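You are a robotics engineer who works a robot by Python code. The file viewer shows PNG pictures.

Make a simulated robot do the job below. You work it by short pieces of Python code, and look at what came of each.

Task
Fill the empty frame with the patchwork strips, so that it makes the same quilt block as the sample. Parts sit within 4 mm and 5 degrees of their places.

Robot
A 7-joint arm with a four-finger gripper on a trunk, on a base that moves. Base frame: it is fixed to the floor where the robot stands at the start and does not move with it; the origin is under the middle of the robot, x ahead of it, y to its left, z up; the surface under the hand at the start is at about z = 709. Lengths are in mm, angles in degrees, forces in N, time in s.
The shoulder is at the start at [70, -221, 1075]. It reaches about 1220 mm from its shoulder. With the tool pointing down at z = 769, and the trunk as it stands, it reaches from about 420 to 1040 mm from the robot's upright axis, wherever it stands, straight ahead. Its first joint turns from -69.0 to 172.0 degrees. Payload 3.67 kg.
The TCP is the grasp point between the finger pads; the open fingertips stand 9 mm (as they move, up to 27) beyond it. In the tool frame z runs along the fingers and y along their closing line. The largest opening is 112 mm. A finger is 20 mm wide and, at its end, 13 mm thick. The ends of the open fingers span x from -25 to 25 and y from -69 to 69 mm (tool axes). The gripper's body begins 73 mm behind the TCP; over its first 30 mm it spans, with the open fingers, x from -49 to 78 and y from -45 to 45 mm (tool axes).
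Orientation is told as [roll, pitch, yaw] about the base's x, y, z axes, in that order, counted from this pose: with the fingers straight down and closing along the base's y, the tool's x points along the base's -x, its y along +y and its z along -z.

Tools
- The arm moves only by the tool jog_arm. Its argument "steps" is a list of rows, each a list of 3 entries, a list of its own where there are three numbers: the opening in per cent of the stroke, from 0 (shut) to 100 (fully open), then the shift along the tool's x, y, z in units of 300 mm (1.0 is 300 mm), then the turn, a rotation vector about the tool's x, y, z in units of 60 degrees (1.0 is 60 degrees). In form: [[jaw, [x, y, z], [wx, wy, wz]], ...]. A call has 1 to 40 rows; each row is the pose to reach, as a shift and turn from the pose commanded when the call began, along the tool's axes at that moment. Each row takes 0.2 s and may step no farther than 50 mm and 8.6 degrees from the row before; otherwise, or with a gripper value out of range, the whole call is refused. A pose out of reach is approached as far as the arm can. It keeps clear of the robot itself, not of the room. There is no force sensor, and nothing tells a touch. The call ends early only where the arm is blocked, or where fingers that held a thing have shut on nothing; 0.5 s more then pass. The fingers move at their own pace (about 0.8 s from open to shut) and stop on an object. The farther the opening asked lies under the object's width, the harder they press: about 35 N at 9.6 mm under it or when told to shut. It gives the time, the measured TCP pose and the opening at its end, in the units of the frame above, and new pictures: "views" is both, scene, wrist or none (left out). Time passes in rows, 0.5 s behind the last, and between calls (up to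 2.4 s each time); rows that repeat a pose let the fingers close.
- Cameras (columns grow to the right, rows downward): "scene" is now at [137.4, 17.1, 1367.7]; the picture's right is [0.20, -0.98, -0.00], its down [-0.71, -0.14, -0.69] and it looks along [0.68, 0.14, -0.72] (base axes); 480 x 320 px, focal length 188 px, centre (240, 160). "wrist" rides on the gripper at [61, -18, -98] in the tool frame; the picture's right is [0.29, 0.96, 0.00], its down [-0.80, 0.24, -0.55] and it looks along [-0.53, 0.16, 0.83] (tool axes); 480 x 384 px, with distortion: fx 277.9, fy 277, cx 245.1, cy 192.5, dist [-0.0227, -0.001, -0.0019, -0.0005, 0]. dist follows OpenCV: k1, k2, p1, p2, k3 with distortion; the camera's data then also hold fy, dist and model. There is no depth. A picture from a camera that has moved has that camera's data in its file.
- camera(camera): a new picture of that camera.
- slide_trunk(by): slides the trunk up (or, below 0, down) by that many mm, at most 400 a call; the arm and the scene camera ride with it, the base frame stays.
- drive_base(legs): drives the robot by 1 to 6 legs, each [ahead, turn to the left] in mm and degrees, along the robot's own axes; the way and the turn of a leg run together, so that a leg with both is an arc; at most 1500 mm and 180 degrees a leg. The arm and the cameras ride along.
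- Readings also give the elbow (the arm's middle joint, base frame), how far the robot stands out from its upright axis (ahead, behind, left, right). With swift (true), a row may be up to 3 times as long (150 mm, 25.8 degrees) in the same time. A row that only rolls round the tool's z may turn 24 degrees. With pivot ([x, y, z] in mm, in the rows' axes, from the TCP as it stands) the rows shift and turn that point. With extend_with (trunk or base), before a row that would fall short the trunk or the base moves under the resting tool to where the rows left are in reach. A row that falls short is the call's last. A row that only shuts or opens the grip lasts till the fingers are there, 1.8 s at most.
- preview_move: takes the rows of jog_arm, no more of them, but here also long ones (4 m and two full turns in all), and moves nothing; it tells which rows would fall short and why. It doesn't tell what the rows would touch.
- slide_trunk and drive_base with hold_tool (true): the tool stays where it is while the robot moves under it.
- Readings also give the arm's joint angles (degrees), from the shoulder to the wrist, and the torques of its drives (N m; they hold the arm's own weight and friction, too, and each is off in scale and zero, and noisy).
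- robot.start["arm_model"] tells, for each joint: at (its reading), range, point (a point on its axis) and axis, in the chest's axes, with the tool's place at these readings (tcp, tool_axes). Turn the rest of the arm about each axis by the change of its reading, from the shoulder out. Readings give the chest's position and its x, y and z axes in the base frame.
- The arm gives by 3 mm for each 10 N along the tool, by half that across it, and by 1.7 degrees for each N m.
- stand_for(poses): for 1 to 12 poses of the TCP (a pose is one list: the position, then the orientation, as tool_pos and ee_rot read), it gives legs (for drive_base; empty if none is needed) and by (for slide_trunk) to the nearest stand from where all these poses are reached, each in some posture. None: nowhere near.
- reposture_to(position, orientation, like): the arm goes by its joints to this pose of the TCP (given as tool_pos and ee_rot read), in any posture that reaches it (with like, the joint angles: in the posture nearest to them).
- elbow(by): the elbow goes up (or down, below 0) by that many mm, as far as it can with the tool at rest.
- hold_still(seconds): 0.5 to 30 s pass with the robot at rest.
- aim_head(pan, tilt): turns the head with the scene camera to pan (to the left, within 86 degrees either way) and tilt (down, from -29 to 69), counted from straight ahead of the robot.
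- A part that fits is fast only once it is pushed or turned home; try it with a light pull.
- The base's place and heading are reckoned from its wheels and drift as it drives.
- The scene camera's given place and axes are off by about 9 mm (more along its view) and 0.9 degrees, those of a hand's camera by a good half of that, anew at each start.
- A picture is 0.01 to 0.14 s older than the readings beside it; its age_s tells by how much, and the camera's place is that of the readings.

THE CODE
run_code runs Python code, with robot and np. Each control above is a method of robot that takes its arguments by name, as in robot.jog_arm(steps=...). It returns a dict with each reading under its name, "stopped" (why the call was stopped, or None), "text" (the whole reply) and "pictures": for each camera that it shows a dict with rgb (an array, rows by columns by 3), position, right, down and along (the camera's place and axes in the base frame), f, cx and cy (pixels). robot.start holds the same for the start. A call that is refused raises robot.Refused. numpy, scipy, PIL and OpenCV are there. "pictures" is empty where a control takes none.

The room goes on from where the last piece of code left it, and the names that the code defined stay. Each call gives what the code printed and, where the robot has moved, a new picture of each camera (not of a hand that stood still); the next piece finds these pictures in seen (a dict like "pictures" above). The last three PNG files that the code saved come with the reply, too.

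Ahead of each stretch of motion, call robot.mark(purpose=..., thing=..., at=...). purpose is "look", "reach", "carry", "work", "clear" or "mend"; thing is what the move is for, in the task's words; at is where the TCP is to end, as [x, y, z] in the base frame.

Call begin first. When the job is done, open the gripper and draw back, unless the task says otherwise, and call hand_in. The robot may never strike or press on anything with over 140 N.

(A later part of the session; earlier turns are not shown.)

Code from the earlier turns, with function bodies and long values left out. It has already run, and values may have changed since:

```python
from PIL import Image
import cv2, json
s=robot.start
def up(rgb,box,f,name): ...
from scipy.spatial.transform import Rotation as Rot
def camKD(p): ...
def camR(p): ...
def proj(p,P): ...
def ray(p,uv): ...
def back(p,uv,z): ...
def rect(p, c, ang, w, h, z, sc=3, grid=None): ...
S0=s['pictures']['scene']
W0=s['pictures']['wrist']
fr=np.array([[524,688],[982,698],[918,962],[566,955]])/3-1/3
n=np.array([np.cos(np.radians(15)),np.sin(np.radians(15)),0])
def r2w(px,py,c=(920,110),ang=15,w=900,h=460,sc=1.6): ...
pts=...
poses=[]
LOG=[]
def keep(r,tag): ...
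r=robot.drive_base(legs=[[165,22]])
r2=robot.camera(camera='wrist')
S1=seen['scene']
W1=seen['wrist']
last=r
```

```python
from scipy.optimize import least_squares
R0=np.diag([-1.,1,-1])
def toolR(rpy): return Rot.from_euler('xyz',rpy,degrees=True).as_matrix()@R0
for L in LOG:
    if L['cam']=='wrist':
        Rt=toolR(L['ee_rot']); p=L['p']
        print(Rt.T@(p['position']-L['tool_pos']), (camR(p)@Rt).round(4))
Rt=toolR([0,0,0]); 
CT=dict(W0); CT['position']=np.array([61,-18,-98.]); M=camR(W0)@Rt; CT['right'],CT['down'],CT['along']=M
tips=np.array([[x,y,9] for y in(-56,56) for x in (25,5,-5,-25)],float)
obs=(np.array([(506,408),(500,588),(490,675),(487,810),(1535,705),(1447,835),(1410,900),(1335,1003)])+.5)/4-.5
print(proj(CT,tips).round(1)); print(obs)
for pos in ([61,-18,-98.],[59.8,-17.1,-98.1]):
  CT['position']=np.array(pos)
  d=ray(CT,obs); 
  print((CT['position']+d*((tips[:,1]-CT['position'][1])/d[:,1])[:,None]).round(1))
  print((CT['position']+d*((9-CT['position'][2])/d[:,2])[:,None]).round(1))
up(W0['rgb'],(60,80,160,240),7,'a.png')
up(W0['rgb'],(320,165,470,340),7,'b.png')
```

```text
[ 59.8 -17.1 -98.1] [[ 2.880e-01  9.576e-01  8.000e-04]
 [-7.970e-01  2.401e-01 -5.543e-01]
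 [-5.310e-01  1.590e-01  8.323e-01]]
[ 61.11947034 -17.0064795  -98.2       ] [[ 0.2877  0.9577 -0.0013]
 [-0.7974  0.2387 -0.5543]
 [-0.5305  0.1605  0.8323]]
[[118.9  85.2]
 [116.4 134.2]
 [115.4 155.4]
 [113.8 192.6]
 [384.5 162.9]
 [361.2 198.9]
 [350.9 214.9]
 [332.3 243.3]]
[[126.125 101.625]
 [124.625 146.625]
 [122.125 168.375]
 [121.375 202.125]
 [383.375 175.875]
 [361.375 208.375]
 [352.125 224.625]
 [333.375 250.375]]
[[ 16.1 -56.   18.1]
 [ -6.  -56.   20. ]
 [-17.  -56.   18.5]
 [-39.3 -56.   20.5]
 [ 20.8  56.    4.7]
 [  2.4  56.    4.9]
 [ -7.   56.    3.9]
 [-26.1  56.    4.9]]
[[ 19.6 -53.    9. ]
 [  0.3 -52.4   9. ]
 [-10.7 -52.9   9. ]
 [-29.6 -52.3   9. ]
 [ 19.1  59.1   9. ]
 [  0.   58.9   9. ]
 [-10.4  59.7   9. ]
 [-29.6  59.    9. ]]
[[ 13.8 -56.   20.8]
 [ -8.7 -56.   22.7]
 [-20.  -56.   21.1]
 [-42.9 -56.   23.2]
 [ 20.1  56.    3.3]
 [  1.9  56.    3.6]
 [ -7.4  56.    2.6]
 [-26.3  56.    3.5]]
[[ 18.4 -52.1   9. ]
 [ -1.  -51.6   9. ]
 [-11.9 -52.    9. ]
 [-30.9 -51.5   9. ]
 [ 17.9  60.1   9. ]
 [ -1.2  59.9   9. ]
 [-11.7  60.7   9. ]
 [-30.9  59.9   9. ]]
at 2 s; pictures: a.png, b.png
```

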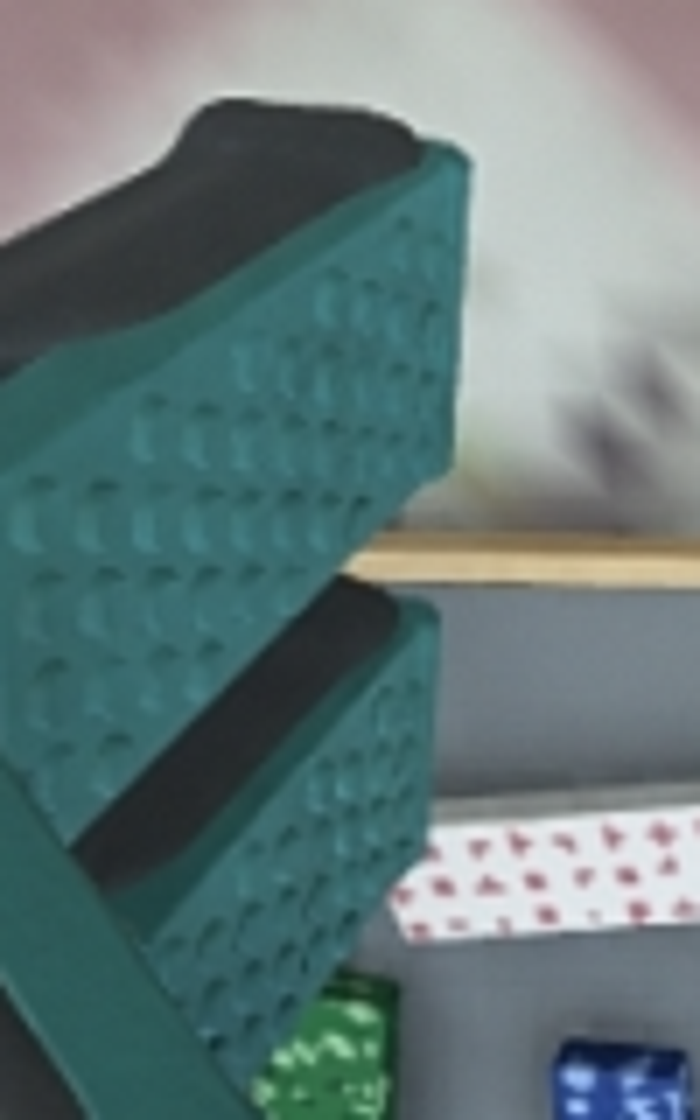

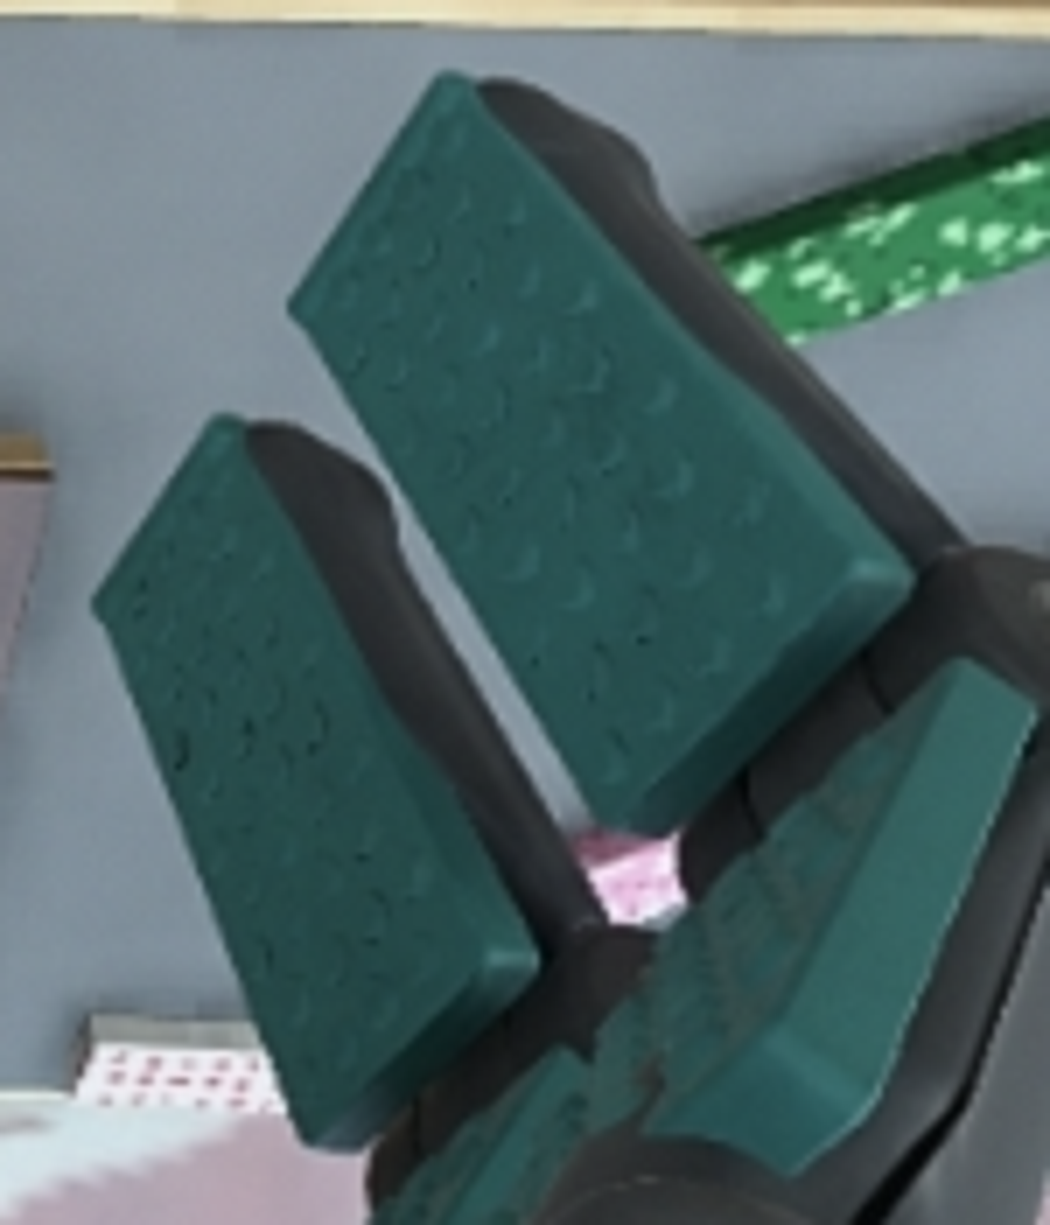

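```python
from scipy import ndimage as ndi
KW,DW=camKD(W0)
Ms=[camR(L['p'])@toolR(L['ee_rot']) for L in LOG if L['cam']=='wrist']
u_,_,vt_=np.linalg.svd(sum(Ms)); MC=u_@vt_   # rows: cam axes in tool frame
C0=np.array([60.6,-17.6,-98.1])
P={};PR={}
def par(n,v,sg): P[n]=float(v); PR[n]=(float(v),float(sg))
for i in range(3): par(f'hp{i}',0,4); par(f'hr{i}',0,0.45)
P['hp0']=5.5;P['hp1']=-3.5
par('pp0',-0.5,0.3);par('pp1',-0.5,0.3);par('fs',0,0.002)
par('zt',709,10);par('U',32,1.5);par('g',1.2,1);par('H',14,4);par('rb',0.7,0.5)
par('fx',983,30);par('fy',15,30);par('fa',15.3,3);par('fi',113,5);par('fo',127,5);par('fp',129,5);par('hf',8,4);par('hr',4,3)
NL={'red':1,'y1':1,'y2':2,'g2':2,'g3':3,'k3':3,'k4':4,'p4':4,'p5':5,'w5':5,'w6':6,'b6':6,'b7':7}
def Rz(a):
    a=np.radians(a);c,s_=np.cos(a),np.sin(a);return np.array([[c,-s_,0],[s_,c,0],[0,0,1.]])
def rv(v): return cv2.Rodrigues(np.radians(np.array(v,float)))[0]
def addobj(o,x,y,a,sg=20):
    par(o+'.x',x,sg);par(o+'.y',y,sg);par(o+'.a',a,15)
def vtool(v,P):
    k=v['id']; return rv([P[f'{k}.r{i}'] for i in range(3)])@v['R'], v['t']+np.array([P[f'{k}.t{i}'] for i in range(3)])
def vcam(v,P):
    R,t=vtool(v,P)
    return R@rv([P[f'hr{i}'] for i in range(3)])@MC.T, t+R@(C0+np.array([P[f'hp{i}'] for i in range(3)]))
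def box(o,P,v=None):
    if o.startswith('F'):
        R=Rz(P['fa']); c=np.array([P['fx'],P['fy'],P['zt']])
        if o=='Fp': return R,c+[0,0,P['hf']/2],np.array([P['fp'],P['fp'],P['hf']/2]),0
        R=R@Rz(90*int(o[1]))
        return R,c+R@np.array([(P['fi']+P['fo'])/2,0,P['hf']+P['hr']/2]),np.array([(P['fo']-P['fi'])/2,P['fo'],P['hr']/2]),0
    nm,st=o.split('@'); h=np.array([NL[nm]*P['U']-P['g'],P['U']-P['g'],P['H']])/2
    if st[0]=='h':
        R,t=vtool(v,P)
        return R@rv([P[o+'.rx'],P[o+'.ry'],0])@R0@Rz(P[o+'.a']), t+R@np.array([P[o+'.x'],P[o+'.y'],P[o+'.z']]),h,P['rb']
    z=P['zt']+(P['hf'] if st[0]=='f' else 0)+h[2]
    return Rz(P[o+'.a']),np.array([P[o+'.x'],P[o+'.y'],z]),h,P['rb']
def vp(v,P=P):
    R,c=vcam(v,P); q=dict(v['p']); q['position']=c; q['right'],q['down'],q['along']=R.T
    q['cx']=KW[0,2]+P['pp0'];q['cy']=KW[1,2]+P['pp1'];q['f']=KW[0,0]*(1+P['fs']);q['fy']=KW[1,1]*(1+P['fs']); return q
def gmask(rgb):
    b=cv2.GaussianBlur(rgb,(0,0),1.0); hsv=cv2.cvtColor(b,cv2.COLOR_RGB2HSV).astype(int)
    h,s_,v=hsv[...,0]*2,hsv[...,1],hsv[...,2]
    m=((h>163)&(h<195)&(s_>70)&(v<175))|((v<88)&(s_<60))
    m=ndi.binary_opening(m,iterations=2); m[-3:,:]=True
    lab,n_=ndi.label(m); m=lab==lab[-1,240]
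    m=ndi.binary_fill_holes(m)
    return ndi.binary_dilation(m,iterations=3)
VIEWS=[];STATE={}
def addview(p,r,tag,sp=0.45,sr=0.08):
    Rt=toolR(r['ee_rot']); Rc=camR(p).T@MC
    u_,_,vt_=np.linalg.svd(Rt+Rc); R=u_@vt_
    t=(np.array(r['tool_pos'])+p['position']-R@C0)/2
    v=dict(id=f'v{len(VIEWS)}',p=p,R=R,t=t,tag=tag,objs=list(STATE.values())+['Fp','F0','F1','F2','F3'],mask=gmask(p['rgb']),obs={},opening=r['opening'],r={k:x for k,x in r.items() if k!='pictures'})
    for i in range(3): par(f"{v['id']}.t{i}",0,sp); par(f"{v['id']}.r{i}",0,sr)
    v['img']=p['rgb'].astype(np.float32)
    VIEWS.append(v); return v
EDG=[(ax,s1,s2) for ax in range(3) for s1 in(-1,1) for s2 in(-1,1)]
def edgegeo(B,e):
    R,c,h,rb=B; ax,s1,s2=e; a1,a2=[(1,2),(0,2),(0,1)][ax]
    n1=R[:,a1]*s1;n2=R[:,a2]*s2
    return c+n1*(h[a1]-rb)+n2*(h[a2]-rb),R[:,ax],h[ax],n1,n2
def hits(B,C,X,grow=0.):
    R,c,h,_=B; o=(C-c)@R; d=(X-C)@R; d=np.where(abs(d)<1e-9,1e-9,d)
    t1=(-(h+grow)-o)/d;t2=((h+grow)-o)/d
    tn=np.minimum(t1,t2).max(1);tf=np.maximum(t1,t2).min(1)
    return (tn<tf)&(tn<1)&(tf>0)
def samples(v,step=7):
    q=vp(v); C=q['position']; Bs={o:box(o,P,v) for o in v['objs']}; out=[]
    for o,B in Bs.items():
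        rb=B[3]
        for e in EDG:
            m,d,hl,n1,n2=edgegeo(B,e)
            f1=(C-m)@n1>rb;f2=(C-m)@n2>rb
            if not(f1 or f2): continue
            if o[0]=='F':
                if e[0]==2: continue
                if o!='Fp':
                    if e[0]==0: continue
                    if e[1]==-1: hl=P['fi']
            sil=f1!=f2
            nn=np.cross(d,m-C); nn/=np.linalg.norm(nn); sg=1. if nn@((n1+n2) if sil else n1)>0 else -1.
            m2=m+(nn*sg*rb if sil else (n1+n2)*rb*.707)
            dist=np.linalg.norm(m-C); k=max(1,int(2*(hl-1.5)/(step*dist/278)))
            ts=(np.arange(k)+.5)/k*2*(hl-1.5)-(hl-1.5)
            X=m2+ts[:,None]*d
            ok=((X-C)@q['along'])>0.55*np.linalg.norm(X-C,axis=1)
            uv=proj(q,X); ok&=(uv[:,0]>4)&(uv[:,0]<475)&(uv[:,1]>4)&(uv[:,1]<379)
            if not ok.any(): continue
            X=X[ok];uv=uv[ok]
            ok=~v['mask'][uv[:,1].round().astype(int),uv[:,0].round().astype(int)]
            for o2,B2 in Bs.items():
                if o2!=o and ok.any(): ok&=~hits(B2,C,X,-0.35 if (o2[0]=='F') else 0.2)
            if not ok.any(): continue
            X=X[ok];uv=uv[ok]
            T=proj(q,X+d*.5)-proj(q,X-d*.5); sc_=np.linalg.norm(T,axis=1); T/=sc_[:,None]
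            N=np.c_[-T[:,1],T[:,0]]; N*=np.sign(((proj(q,X+nn*sg)-uv)*N).sum(1))[:,None]
            for i in range(len(X)): out.append((o,e,sil,sg,uv[i],T[i],N[i],sc_[i]*(hl-1.5)/k,X[i]))
    return out
def measure(v,rng=3.,only=None):
    S=samples(v)
    if only is None: v['obs']={}
    else:
        for o in only: v['obs'].pop(o,None)
    if not S: return
    UV=np.array([x[4] for x in S]);TT=np.array([x[5] for x in S]);HL=np.array([x[7] for x in S]); keys=[(x[0],x[1]) for x in S]
    kid=np.array([hash(k) for k in keys]); tmp={}
    for i,(o,e,sil,sg,uv,T,N,hl,X) in enumerate(S):
        if only is not None and o not in only: continue
        if hl<1.2 or o in v.get('skip',()): continue
        dd=UV-uv; near=(kid!=kid[i])&(abs(TT@T)>.9)&(abs(dd@T)<HL+1.5); dn=(dd@N)[near]
        lo=-rng;hi=rng;w=1.
        if len(dn):
            md=abs(dn).min()
            if md<1.6: w=0.25
            elif md<2.6: w=0.6
            if (dn>0).any(): hi=min(hi,max(1.5,dn[dn>0].min()*.6))
            if (dn<0).any(): lo=max(lo,min(-1.5,dn[dn<0].max()*.6))
        ss=np.arange(lo-.75,hi+.76,.25); tt=np.linspace(-hl,hl,7)*.85
        G=(uv+ss[:,None,None]*N+tt[None,:,None]*T).astype(np.float32)
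        pr=np.stack([ndi.map_coordinates(v['img'][...,c],[G[...,1],G[...,0]],order=1,mode='nearest') for c in range(3)],-1)
        g=np.linalg.norm(pr[4:]-pr[:-4],axis=2); g=.5*g.mean(1)+.5*np.linalg.norm((pr[4:]-pr[:-4]).mean(1),axis=1); sm=ss[2:-2]
        j=int(np.argmax(g*np.exp(-.5*(sm/(1.3*rng))**2))); 
        while 0<j<len(g)-1 and max(g[j-1],g[j+1])>g[j]: j+=1 if g[j+1]>g[j-1] else -1
        if j==0 or j==len(g)-1 or g[j]<12: continue
        a,b=max(0,j-3),min(len(g),j+4); ww=np.maximum(g[a:b]-.7*g[j],0); s0=(sm[a:b]*ww).sum()/ww.sum()
        if not sil: w*=.6
        elif e[0]!=2 and e[2]==-1: w*=.7
        tmp.setdefault(o,{}).setdefault((e,sil,sg),[]).append((*(uv+s0*N),w*min(1,g[j]/35)))
    for o,dd in tmp.items():
        v['obs'][o]=[]
        for (e,sil,sg),l in dd.items():
            l=np.array(l); n_=cv2.undistortPoints(l[:,:2].reshape(-1,1,2).copy(),KW,DW).reshape(-1,2)
            v['obs'][o].append((e,sil,sg,n_,l[:,2],l[:,:2]))
def nrm2ray(n_,P,Rc):
    n2=(n_-np.array([P['pp0'],P['pp1']])/277.5)/(1+P['fs']); return np.c_[n2,np.ones(len(n2))]@Rc.T
def res_vo(v,o,P):
    Rc,C=vcam(v,P); B=box(o,P,v); rb=B[3]; out=[]
    for e,sil,sg,n_,w,_ in v['obs'][o]:
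        m,d,hl,n1,n2=edgegeo(B,e)
        if not sil: m=m+(n1+n2)*rb*.707
        a=m-C; nn=np.array([d[1]*a[2]-d[2]*a[1],d[2]*a[0]-d[0]*a[2],d[0]*a[1]-d[1]*a[0]]); nn*=sg/np.sqrt(nn@nn)
        if sil and rb!=0:
            a=a+nn*rb; nn=np.array([d[1]*a[2]-d[2]*a[1],d[2]*a[0]-d[0]*a[2],d[0]*a[1]-d[1]*a[0]]); nn*=sg/np.sqrt(nn@nn)
        nc=nn@Rc
        out.append((nrm2ray(n_,P,Rc)@nn)/np.hypot(nc[0],nc[1])*277.5)
    return np.concatenate(out)
HE=[f'hp{i}' for i in range(3)]+[f'hr{i}' for i in range(3)]+['pp0','pp1','fs']
FRP=['fx','fy','fa','fi','fo','fp','hf','hr','zt']
def vpar(v): return [f"{v['id']}.{c}{i}" for c in 'tr' for i in range(3)]
def opar(o): return FRP if o[0]=='F' else [k for k in P if k.startswith(o+'.')]+['U','g','H','rb','zt','hf']
EXTRA=[]  # (fn(P)->normalised residuals, names)
def solve(views=None,free=None,it=3,sig=0.45,c=0.7):
    global COV,CN
    views=VIEWS if views is None else views
    names=list(P) if free is None else list(dict.fromkeys(free)); ix={n:i for i,n in enumerate(names)}
    for _ in range(it):
        A=np.zeros((len(names),)*2);b=np.zeros(len(names));allr=[]
        for n_,i in ix.items(): A[i,i]+=1/PR[n_][1]**2; b[i]-=(P[n_]-PR[n_][0])/PR[n_][1]**2
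        blocks=[((lambda Q,v=v,o=o:res_vo(v,o,Q)),HE+vpar(v)+opar(o),np.concatenate([x[4]*min(1,(8/len(x[4]))**.35) for x in v['obs'][o]])) for v in views for o in v['obs']]+[(f,ns,None) for f,ns in EXTRA]
        for f,ns,w in blocks:
            ns=[n_ for n_ in dict.fromkeys(ns) if n_ in ix]
            if not ns: continue
            r0=f(P);J=[]
            for n_ in ns:
                o_=P[n_];P[n_]=o_+1e-4;J.append((f(P)-r0)/1e-4);P[n_]=o_
            J=np.array(J).T
            if w is None: W=np.ones(len(r0))
            else: W=w**2/sig**2/(1+(r0/c)**2); allr.append(r0)
            ii=[ix[n_] for n_ in ns]; A[np.ix_(ii,ii)]+=J.T@(J*W[:,None]); b[ii]-=J.T@(W*r0)
        dx=np.linalg.solve(A,b)
        for n_,i in ix.items(): P[n_]+=dx[i]
    COV=np.linalg.inv(A);CN=ix
    return float(np.median(abs(np.concatenate(allr)))) if allr else None
def show(ns): print({n:(round(P[n],2),round(float(np.sqrt(COV[CN[n],CN[n]])),2) if n in CN else None) for n in ns}.__repr__().replace('np.float64',''))
def overlay(v,name,bx=(0,0,480,384),f=3,dots=True):
    im=np.array(Image.fromarray(v['p']['rgb']).crop(bx).resize(((bx[2]-bx[0])*f,(bx[3]-bx[1])*f),Image.BICUBIC))
    tr=lambda u:tuple((((np.array(u)-bx[:2]+.5)*f-.5)*16).round().astype(int).tolist())
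    for o,e,sil,sg,uv,T,N,hl,X in samples(v): cv2.line(im,tr(uv-T*hl*.7),tr(uv+T*hl*.7),(255,60,0) if sil else (255,160,0),1,cv2.LINE_AA,4)
    if dots:
      for o in v['obs']:
        for x in v['obs'][o]:
            for u in x[5]: cv2.circle(im,tr(u),20,(0,255,255),-1,cv2.LINE_AA,4)
    Image.fromarray(im).save(name)
for k in NL: STATE[k]=k+('@f' if k=='red' else '@t')
v0=addview(W0,s,'start'); v1=addview(W1,r,'stand')
for n_,sg in(('t0',5),('t1',8),('r2',.6),('t2',1)): PR['v0.'+n_]=(0,sg)
def init_from(v,o,corners,f,z):
    X=back(vp(v),(np.array(corners)+.5)/f-.5,z); c=X.mean(0); d=(X[1]-X[0]+X[2]-X[3])/2; w=(X[3]-X[0]+X[2]-X[1])/2
    addobj(o,c[0],c[1],np.degrees(np.arctan2(d[1],d[0]))); print(o,c.round(1),round(P[o+'.a'],1),np.linalg.norm(d).round(1),np.linalg.norm(w).round(1))
for o,cn in {'g3':[(1177,163),(1519,143),(1502,262),(1178,283)],'p4':[(1648,175),(1864,460),(1780,526),(1562,258)],'p5':[(1105,450),(1477,662),(1428,724),(1057,527)],'k4':[(903,817),(1225,741),(1237,804),(926,877)],'w6':[(668,843),(1084,1004),(1053,1043),(648,897)],'k3':[(1143,982),(1307,1060),(1270,1097),(1106,1026)]}.items(): init_from(v1,o+'@t',cn,4,723)
init_from(v1,'b7@t',[(1620,535),(1285,985),(1335,1003),(1685,567)],4,723)
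init_from(v1,'red@f',[(109,362),(108,452),(215,488),(219,402)],4,731)
init_from(v0,'red@f',[(722,842),(724,872),(769,872),(771,843)],3,731)
init_from(v0,'w5@t',[(641,571),(340,599),(356,643),(645,622)],3,723)
init_from(v0,'b6@t',[(416,697),(445,903),(487,903),(472,698)],3,723)
print(back(vp(v1),np.array([(672,172),(513,840),(608,204)])/4,721).round(1))
print(back(vp(v0),fr,721).round(1))
```

```text
g3@t [701.8 229.6 723. ] 132.0 91.6 30.2
p4@t [658.1 348.5 723. ] 88.6 123.3 28.2
p5@t [793.4 300.1 723. ] 99.7 153.5 28.0
k4@t [902.7 303.6 723. ] 144.8 122.3 29.6
w6@t [1006.6  287.3  723. ] 100.9 184.9 28.4
k3@t [959.8 434.5 723. ] 96.9 91.4 28.9
b7@t [808.5 415.9 723. ] 16.9 215.9 26.6
red@f [960.   -6.2 731. ] 15.0 28.7 30.9
red@f [972.4  10.1 731. ] 17.2 28.8 29.2
w5@t [ 832.3 -166.8  723. ] -67.4 152.8 29.6
b6@t [ 991.5 -168.8  723. ] 10.0 186.0 29.5
[[ 808.5   79.5  721. ]
 [1047.9  146.4  721. ]
 [ 826.4   69.6  721. ]]
[[ 882.2 -144.2  721. ]
 [ 817.2   97.4  721. ]
 [1062.9  168.   721. ]
 [1127.   -77.2  721. ]]
at 2 s; pictures: none, as the robot has not moved
```

```python
P['v0.t0']=-11;P['v0.t1']=-17;PR['v0.t0']=(-5,12);PR['v0.t1']=(-5,15)
for o in ('red@f','w5@t','b6@t'): addobj(o,P[o+'.x']-11,P[o+'.y']-17,P[o+'.a'])
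addobj('red@f',960.5,-6.5,15.3)
par('fx',960.5,30);par('fy',-6.5,30);P['fi']=110;P['fo']=124.5;P['fp']=126
for rng in (5,4,3,2.5,2,2):
    for v in VIEWS: measure(v,rng)
    print(solve())
show(HE+FRP+['U','g','H','rb']+vpar(v0)+opar('red@f')[:3])
overlay(v0,'a.png',(80,150,400,340),5);overlay(v1,'b.png',(0,0,480,300),4)
```

```text
Traceback (most recent call last):
  File "code9", line 7, in <module>
    for v in VIEWS: measure(v,rng)
                    ~~~~~~~^^^^^^^
  File "code8", line 100, in measure
    S=samples(v)
  File "code8", line 68, in samples
    q=vp(v); C=q['position']; Bs={o:box(o,P,v) for o in v['objs']}; out=[]
                                    ~~~^^^^^^^
  File "code8", line 36, in box
    return Rz(P[o+'.a']),np.array([P[o+'.x'],P[o+'.y'],z]),h,P['rb']
              ~^^^^^^^^
KeyError: 'y1@t.a'
at 2 s; pictures: none, as the robot has not moved
```

```python
def f2w(u,v_):  # u away from robot, v to the left, from the frame's centre
    return np.array([P['fx'],P['fy']])+(Rz(P['fa'])@[u,v_,0])[:2]
# rectified head picture: frame centre at (936,318), 1.6 px/mm
for o,(px,py,a) in {'y1':(1316,279,-30),'y2':(1317,163,-6),'g2':(1321,489,-12)}.items():
    q=f2w((318-py)/1.6,(936-px)/1.6); addobj(o+'@t',q[0],q[1],15+a); print(o,q)
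v0['skip']={'y1@t','y2@t','g2@t'}
for rng in (5,4,3,2.5,2,2):
    for v in VIEWS: measure(v,rng)
    print(solve())
show(HE+FRP+['U','g','H','rb']+vpar(v0)+opar('red@f')[:3])
overlay(v0,'a.png',(80,150,400,340),5);overlay(v1,'b.png',(0,0,480,300),4)
```

```text
y1 [1046.68093644 -229.15048129]
y2 [1116.77626994 -210.62253355]
g2 [ 920.90737855 -266.79806103]
0.2959302531444976
0.17949286497504394
0.1841050485321203
0.18205281691432915
0.18053601066094044
0.18132947569829252
{'hp0': ((1.56), 3.4), 'hp1': ((0.05), 3.37), 'hp2': ((-0.21), 3.77), 'hr0': ((0.54), 0.14), 'hr1': ((0.3), 0.15), 'hr2': ((0.02), 0.41), 'pp0': ((-0.5), 0.3), 'pp1': ((-0.46), 0.3), 'fs': ((0.0), 0.0), 'fx': ((964.34), 4.47), 'fy': ((-7.28), 4.24), 'fa': ((15.33), 0.43), 'fi': ((110.46), 1.48), 'fo': ((125.53), 1.68), 'fp': ((125.93), 1.72), 'hf': ((10.98), 1.05), 'hr': ((2.68), 0.77), 'zt': ((707.66), 5.52), 'U': ((31.19), 0.43), 'g': ((0.89), 0.31), 'H': ((10.95), 0.43), 'rb': ((0.73), 0.43), 'v0.t0': ((-8.37), 3.4), 'v0.t1': ((-13.7), 4.22), 'v0.t2': ((-0.21), 0.87), 'v0.r0': ((-0.01), 0.08), 'v0.r1': ((0.02), 0.08), 'v0.r2': ((-0.38), 0.16), 'red@f.x': ((964.13), 4.48), 'red@f.y': ((-7.03), 4.25), 'red@f.a': ((15.18), 1.48)}
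at 2 s; pictures: a.png, b.png
```

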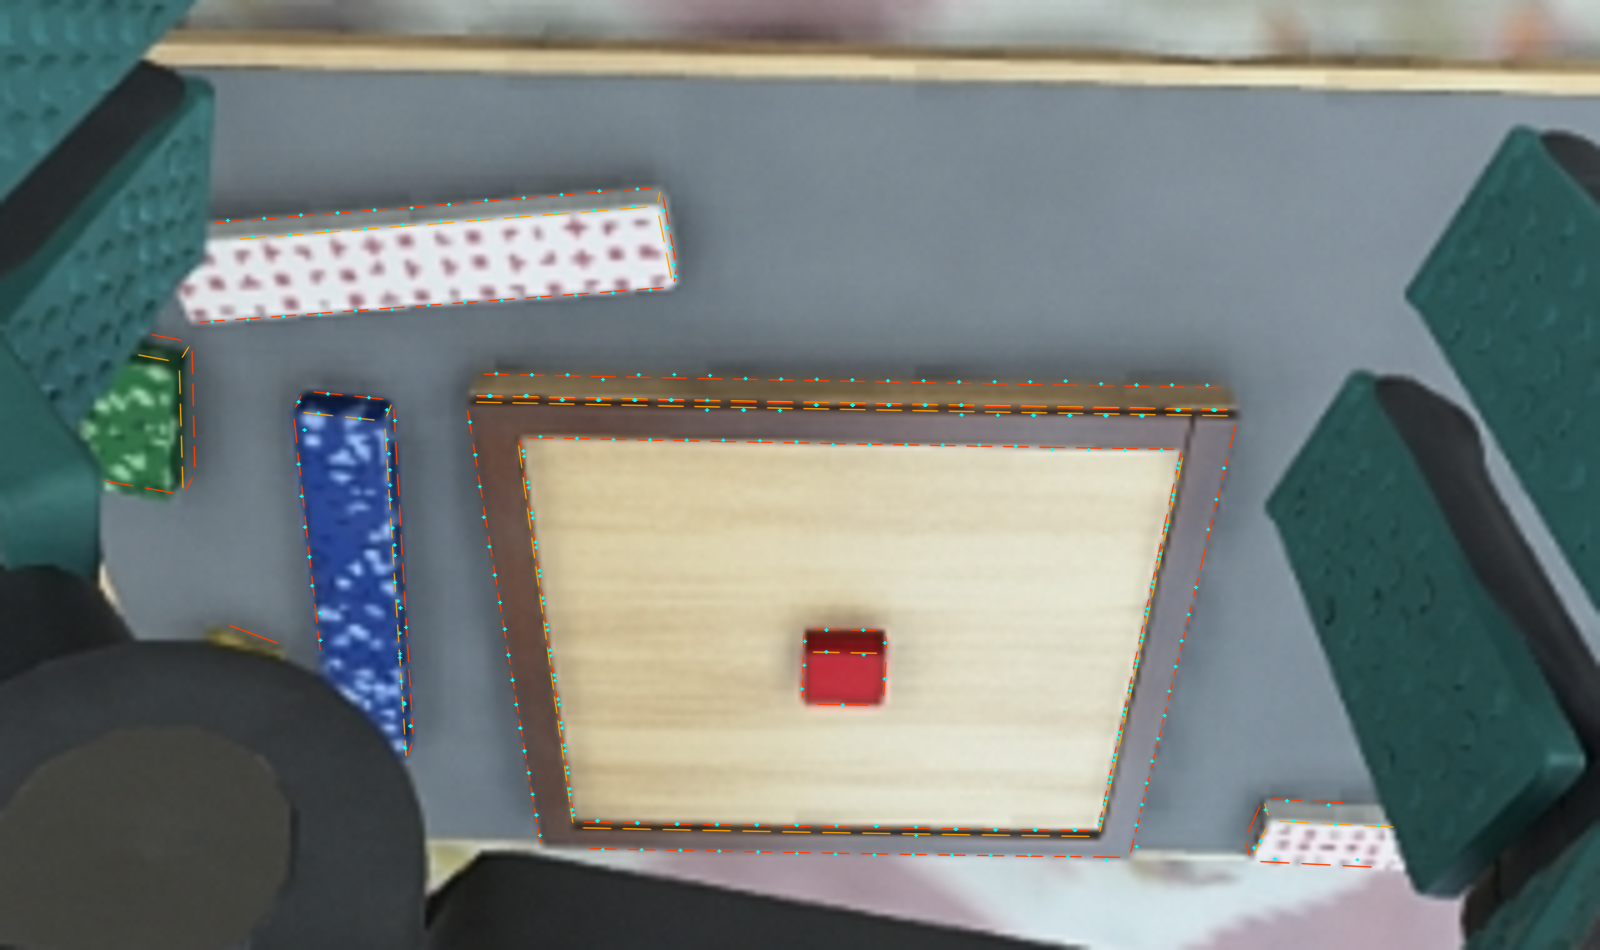

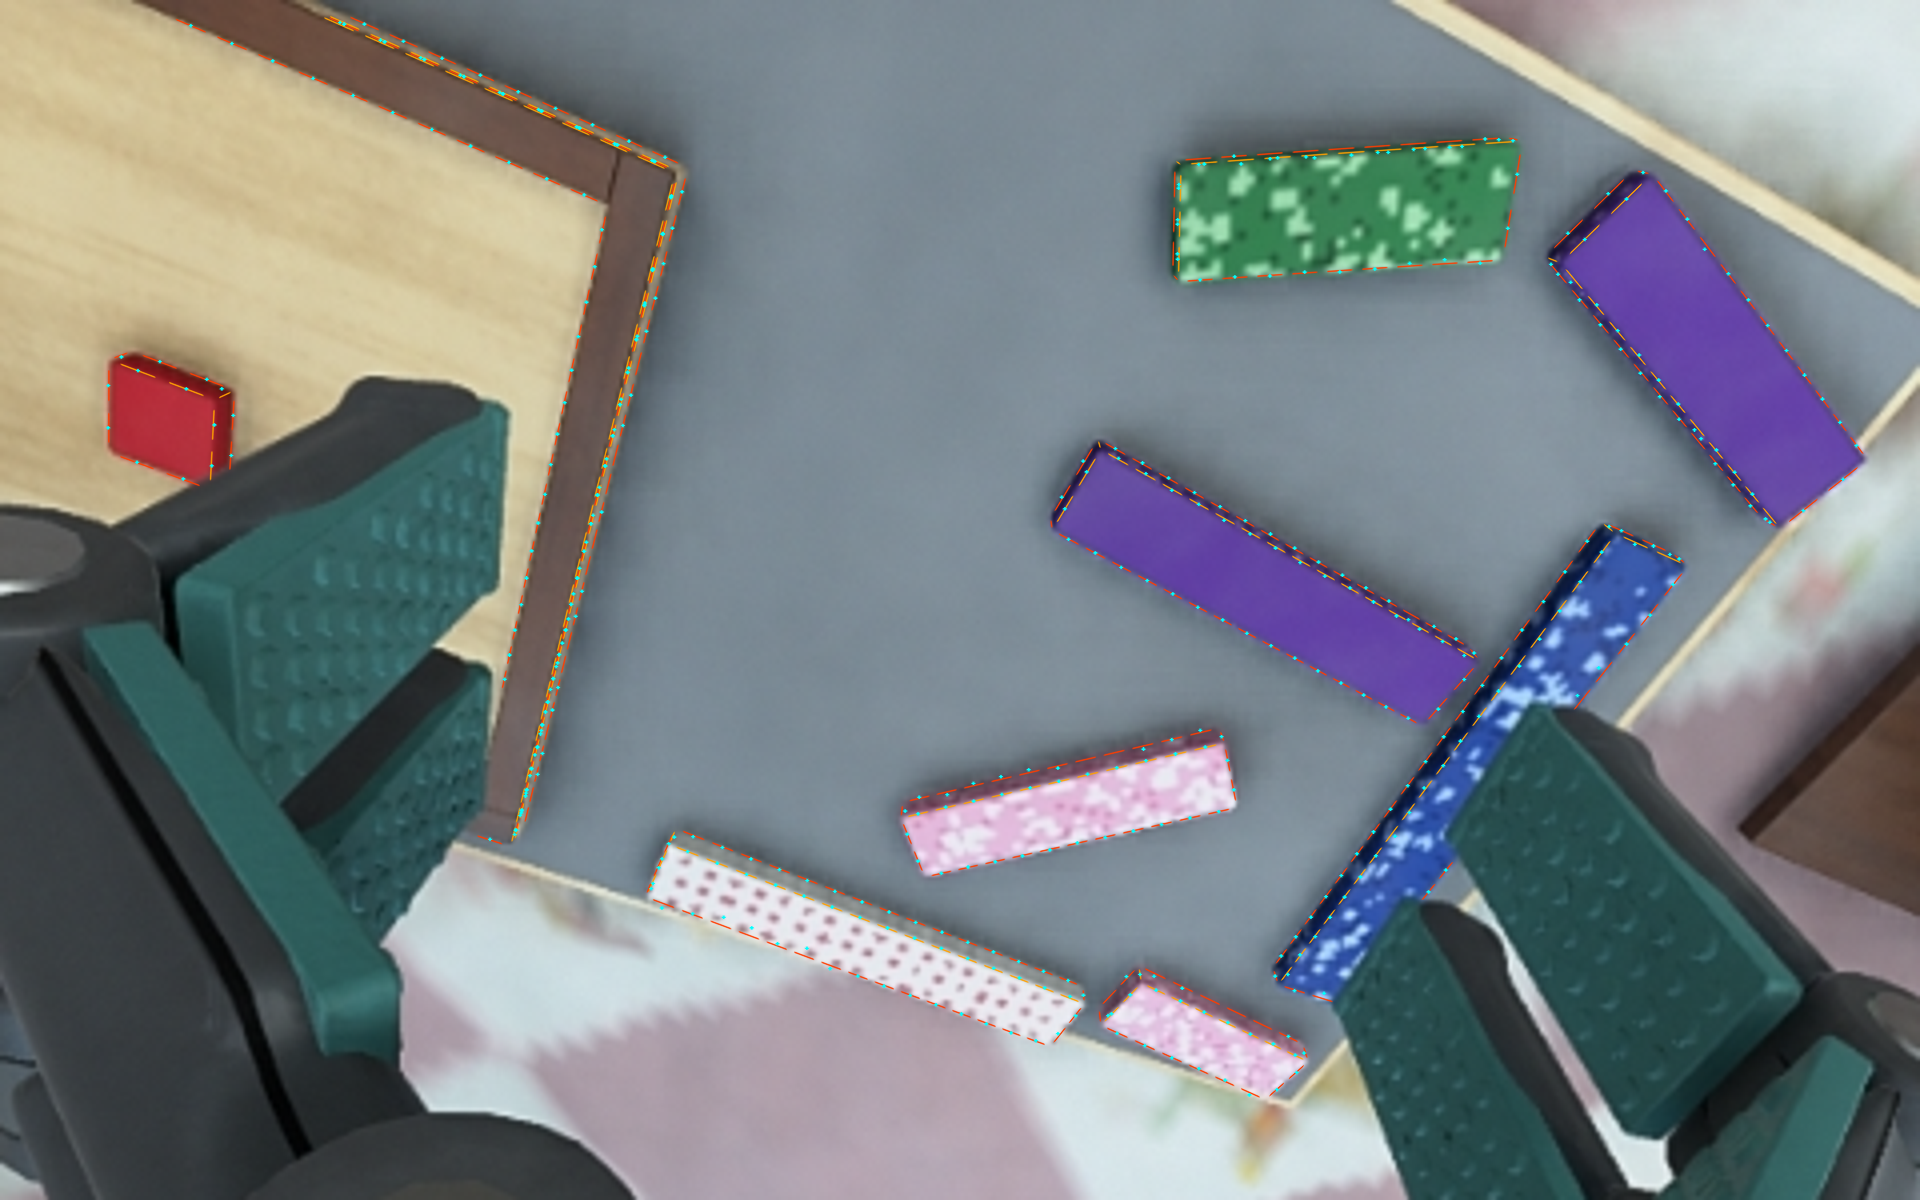

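```python
par('tz112',9,0.6);par('ty112',56,0.5);par('txo',24.5,.6);par('txi',5.2,.6)
TIP112=obs.copy()
def toolcam(P):
    q=dict(W0);R=rv([P[f'hr{i}'] for i in range(3)])@MC.T
    q['position']=C0+np.array([P[f'hp{i}'] for i in range(3)]);q['right'],q['down'],q['along']=R.T
    q['cx']=KW[0,2]+P['pp0'];q['cy']=KW[1,2]+P['pp1'];q['f']=KW[0,0]*(1+P['fs']);q['fy']=KW[1,1]*(1+P['fs']); return q
def tipres(P):
    X=np.array([[x,y*P['ty112'],P['tz112']] for y in(-1,1) for x in (P['txo'],P['txi'],-P['txi'],-P['txo'])])
    return ((proj(toolcam(P),X)-TIP112)/1.2).ravel()
EXTRA.append((tipres,HE+['tz112','ty112','txo','txi']))
solve(); show(HE+FRP+['U','g','H','rb','tz112','ty112'])
def ss_(x): x=np.clip(x,0,1); return x*x*(3-2*x)
def trap(t,T,ramp):
    tt=np.linspace(0,T,400); ramp=min(ramp,T/2); vv=ss_(tt/ramp)*ss_((T-tt)/ramp); cc=np.cumsum(vv); cc=(cc-cc[0])/(cc[-1]-cc[0])
    return np.interp(t,tt,cc)
def pct(mm): return float(np.clip(mm/1.12,0,100))
def mkrows(R,t,poses):
    return [[pct(op),(R.T@(p-t)/300).tolist(),(np.degrees(w)/60).tolist()] for op,p,w in poses]
def arc(R,t,R1,t1,op0,op1,zc=None,lead=0,tail=0,vmax=46):
    w=Rot.from_matrix(R.T@R1).as_rotvec(); t1=np.array(t1,float)
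    for N in range(int(4+lead+tail),41):
        i=np.arange(N+1.); h=trap(i-lead,N-lead-tail,3.5)
        p=t+h[:,None]*(t1-t)
        if zc is not None:
            p[:,2]=t[2]+(zc-t[2])*ss_(i/min(4.5,N/2))+(t1[2]-zc)*ss_((i-N)/min(4.5,N/2)+1)
        if np.linalg.norm(np.diff(p,axis=0),axis=1).max()<=vmax and np.diff(h).max()*np.degrees(np.linalg.norm(w))<=8.4: break
    return mkrows(R,t,[(op0 if k<=lead else op1,p[k],w*h[k]) for k in range(1,N+1)])
def line(R,t,R1,t1,op,N=4,early=0.6):
    w=Rot.from_matrix(R.T@R1).as_rotvec(); t1=np.array(t1,float); out=[]
    for k in range(1,N+1):
        h=ss_(k/N/early); p=t+h*(t1-t); p[2]=t[2]+(t1[2]-t[2])*ss_(k/N); out.append((op,p,w*h))
    return mkrows(R,t,out)
def go(rows,tag):
    global last
    r=robot.jog_arm(steps=rows,views='both'); last=r; keep(r,tag)
    print(len(rows),'rows;',r['stopped'],r['time_s'],r['tool_pos'],r['ee_rot'],r['opening'],r['joint angles'],r['chest position'])
    v=addview(r['pictures']['wrist'],r,tag); v['rows']=rows; return v
R,t=vtool(v1,P)
q=f2w((318-279)/1.6,(936-1316)/1.6); print(q)
tg=np.array([q[0]-25,q[1]+35,845.])
rows=arc(R,t,toolR([0,0,-10]),tg,112,44)
print(robot.preview_move(steps=rows)['text'])
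for o,(px,py,a) in {'y1':(1316,279,-30),'y2':(1317,163,-6),'g2':(1321,489,-12)}.items():
    q=f2w((318-py)/1.6+2,(936-px)/1.6-3); addobj(o+'@t',q[0],q[1],15+a)
for o in NL:
    if o=='red':continue
    a=(P[o+'@t.a']+100)%180-100
    rr=mkrows(R,t,[(44,np.array([P[o+'@t.x'],P[o+'@t.y'],740]),Rot.from_matrix(R.T@toolR([0,0,a])).as_rotvec())])
    print(o,robot.preview_move(steps=rr)['text'][:200])
```

```text
{'hp0': ((5.11), 0.68), 'hp1': ((-2.58), 0.52), 'hp2': ((-0.29), 1.11), 'hr0': ((0.53), 0.13), 'hr1': ((0.29), 0.15), 'hr2': ((0.16), 0.2), 'pp0': ((-0.49), 0.3), 'pp1': ((-0.46), 0.3), 'fs': ((0.0), 0.0), 'fx': ((962.2), 3.13), 'fy': ((-11.82), 2.14), 'fa': ((15.18), 0.24), 'fi': ((110.7), 1.45), 'fo': ((125.8), 1.65), 'fp': ((126.2), 1.68), 'hf': ((11.02), 1.05), 'hr': ((2.7), 0.77), 'zt': ((706.96), 4.65), 'U': ((31.26), 0.42), 'g': ((0.9), 0.31), 'H': ((10.97), 0.43), 'rb': ((0.72), 0.43), 'tz112': ((9.0), 0.59), 'ty112': ((55.88), 0.46)}
[1047.93007612 -234.64389694]
every row is in reach
y1 every row is in reach
y2 every row is in reach
g2 every row is in reach
g3 every row is in reach
k3 every row is in reach
k4 every row is in reach
p4 every row is in reach
p5 every row is in reach
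w5 every row is in reach
w6 every row is in reach
b6 every row is in reach
b7 every row is in reach
at 2 s; pictures: scene, wrist
```

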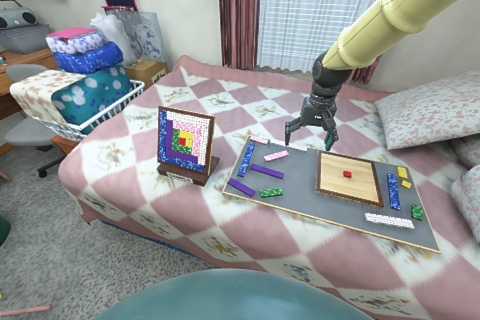

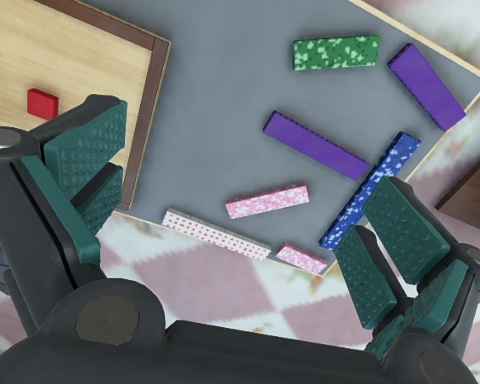

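```python
tg=np.array([P['y1@t.x'],P['y1@t.y'],805.])
rows=arc(R,t,toolR([0,0,-15]),tg,112,42)
robot.mark(purpose='reach',thing='small yellow patchwork square',at=tg.tolist())
v2=go(rows,'y1 high')
overlay(v2,'a.png',dots=False)
```

```text
15 rows; None 5.4 [1049.8, -236.9, 804.3] [-0.1, 0.1, -15.2] 41.4 [136.3, 28.6, -12.2, 92.5, -17.9, -39.2, 21.8] [167.0, 31.4, 1074.6]
at 5 s; pictures: scene, wrist, a.png
```

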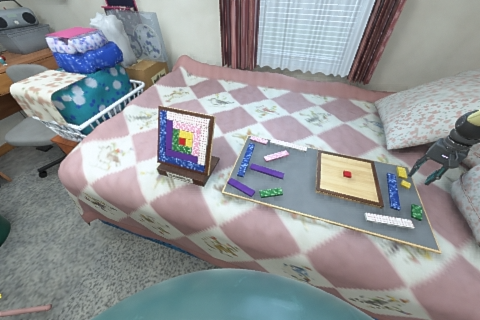

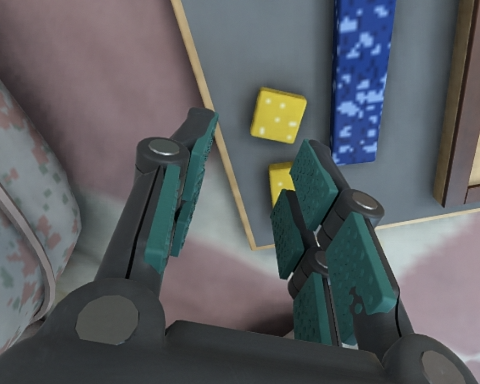

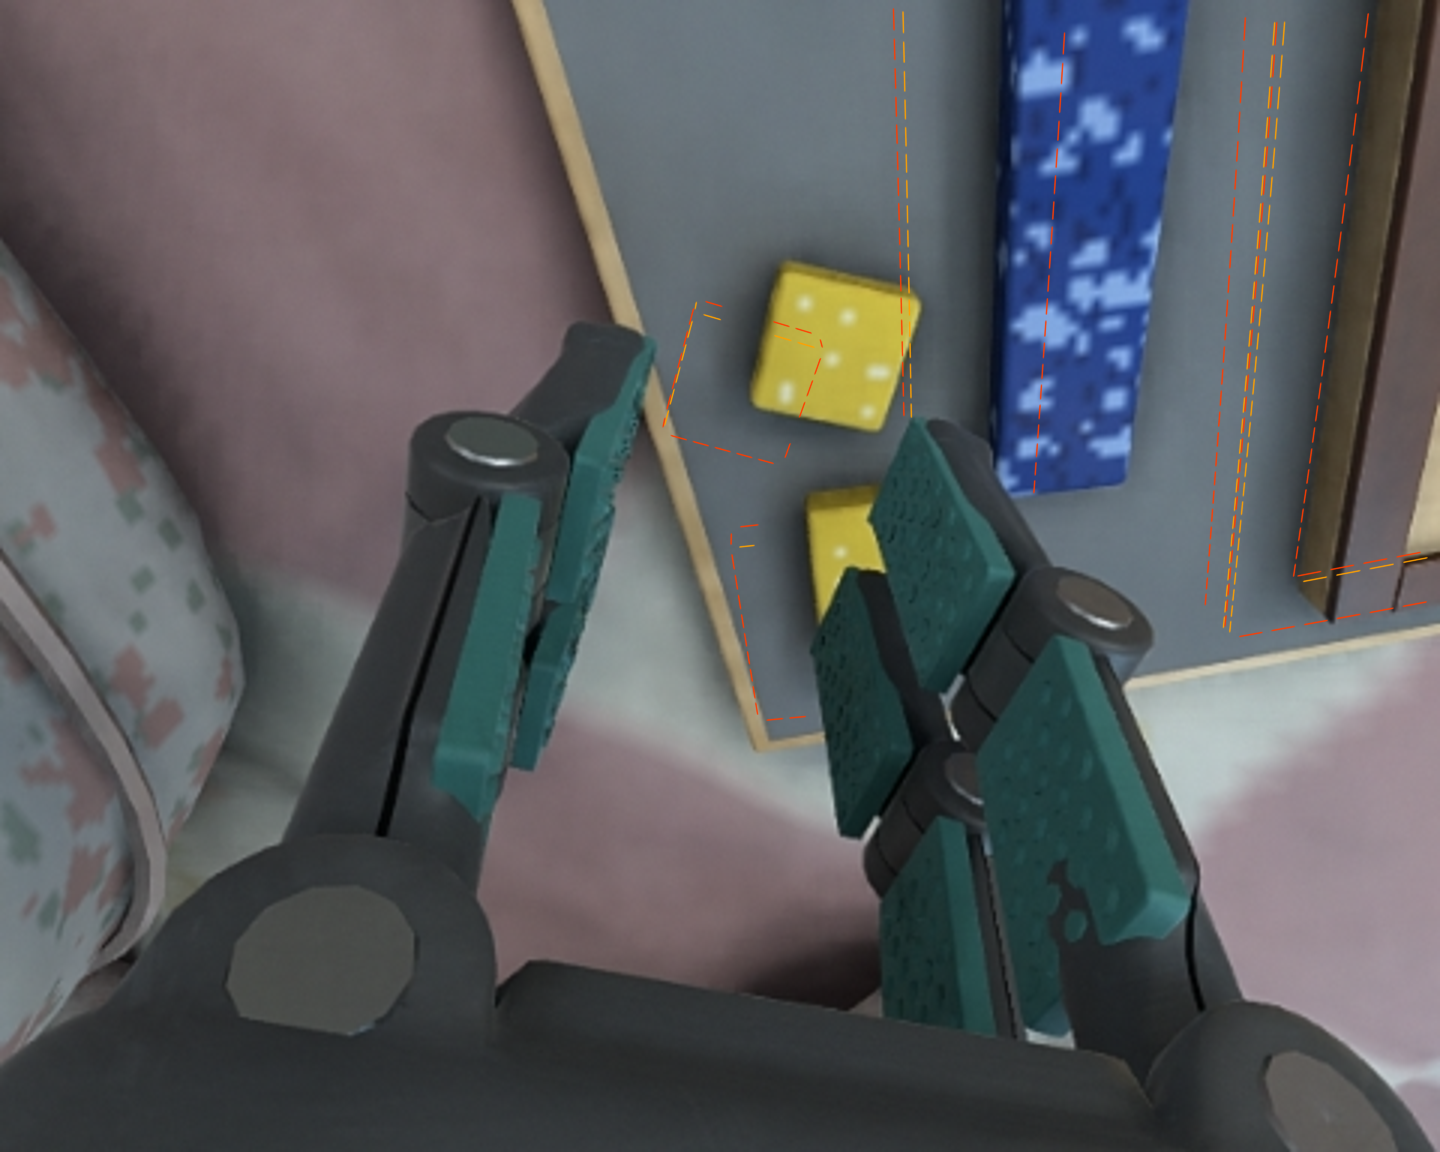

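```python
def polymask(polys,f=3,dil=2):
    m=np.zeros((384,480),np.uint8)
    for pl in polys: cv2.fillPoly(m,[((np.array(pl)+.5)/f-.5).round().astype(np.int32)],1)
    return ndi.binary_dilation(m>0,iterations=dil)
BODY=[(0,1040),(110,990),(200,875),(280,840),(480,890),(500,980),(540,958),(1130,1055),(1200,1000),(1320,1020),(1440,1140),(1440,1152),(0,1152)]
LF42=[(280,845),(400,560),(410,430),(450,410),(512,412),(560,355),(570,320),(620,324),(658,340),(610,560),(580,660),(535,772),(495,820),(478,895)]
RF42=[(910,418),(955,418),(995,455),(1000,480),(1050,565),(1120,580),(1155,630),(1130,690),(1200,870),(1210,1010),(1130,1060),(880,1010),(878,895),(862,850),(838,835),(808,650),(845,567),(882,568),(866,518)]
M42=polymask([BODY,LF42,RF42]); v2['mask']=M42
C=vp(v1)['position']; k=30/P['U']
for n_ in list(P):
    if n_.endswith('.x') or n_=='fx': P[n_]=C[0]+(P[n_]-C[0])*k
    if n_.endswith('.y') or n_=='fy': P[n_]=C[1]+(P[n_]-C[1])*k
for n_ in ('U','H','fi','fo','fp','hf','hr','g'): P[n_]*=k
P['zt']=C[2]+(P['zt']-C[2])*k; PR['zt']=(720,10)
Cq=vp(v0)['position']; P['v0.t0']+=(Cq-C)[0]*(k-1);P['v0.t1']+=(Cq-C)[1]*(k-1)
init_from(v2,'y1@t',[(785,273),(752,405),(880,433),(922,303)],3,P['zt']+10.5)
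overlay(v2,'b.png',dots=False)
for rng in (7,5,4,3,2.5,2):
    measure(v2,rng)
    print(solve())
show(HE+FRP+['U','g','H','rb']+vpar(v0)+vpar(v2))
overlay(v2,'a.png',(180,0,480,260),5)
```

```text
y1@t [1037.  -217.5  731.8] -10.8 28.7 28.8
0.1736641024888761
0.17420101345472833
0.1903021649223874
0.18334390611690232
0.1861513828364779
0.18675306439953904
{'hp0': ((5.12), 0.66), 'hp1': ((-2.54), 0.41), 'hp2': ((0.07), 1.1), 'hr0': ((0.56), 0.1), 'hr1': ((0.2), 0.13), 'hr2': ((0.12), 0.13), 'pp0': ((-0.52), 0.29), 'pp1': ((-0.49), 0.3), 'fs': ((0.0), 0.0), 'fx': ((952.15), 0.85), 'fy': ((-4.89), 0.67), 'fa': ((15.27), 0.15), 'fi': ((105.71), 0.25), 'fo': ((119.53), 0.28), 'fp': ((120.03), 0.34), 'hf': ((11.6), 0.57), 'hr': ((3.21), 0.43), 'zt': ((722.5), 1.51), 'U': ((29.93), 0.12), 'g': ((0.89), 0.26), 'H': ((10.42), 0.34), 'rb': ((0.7), 0.39), 'v0.t0': ((1.1), 1.03), 'v0.t1': ((-3.1), 1.24), 'v0.t2': ((-0.46), 0.75), 'v0.r0': ((-0.03), 0.07), 'v0.r1': ((0.03), 0.07), 'v0.r2': ((-0.25), 0.13), 'v2.t0': ((0.01), 0.44), 'v2.t1': ((-0.09), 0.44), 'v2.t2': ((-0.11), 0.42), 'v2.r0': ((-0.0), 0.08), 'v2.r1': ((0.0), 0.08), 'v2.r2': ((-0.0), 0.08)}
at 5 s; pictures: b.png, a.png
```

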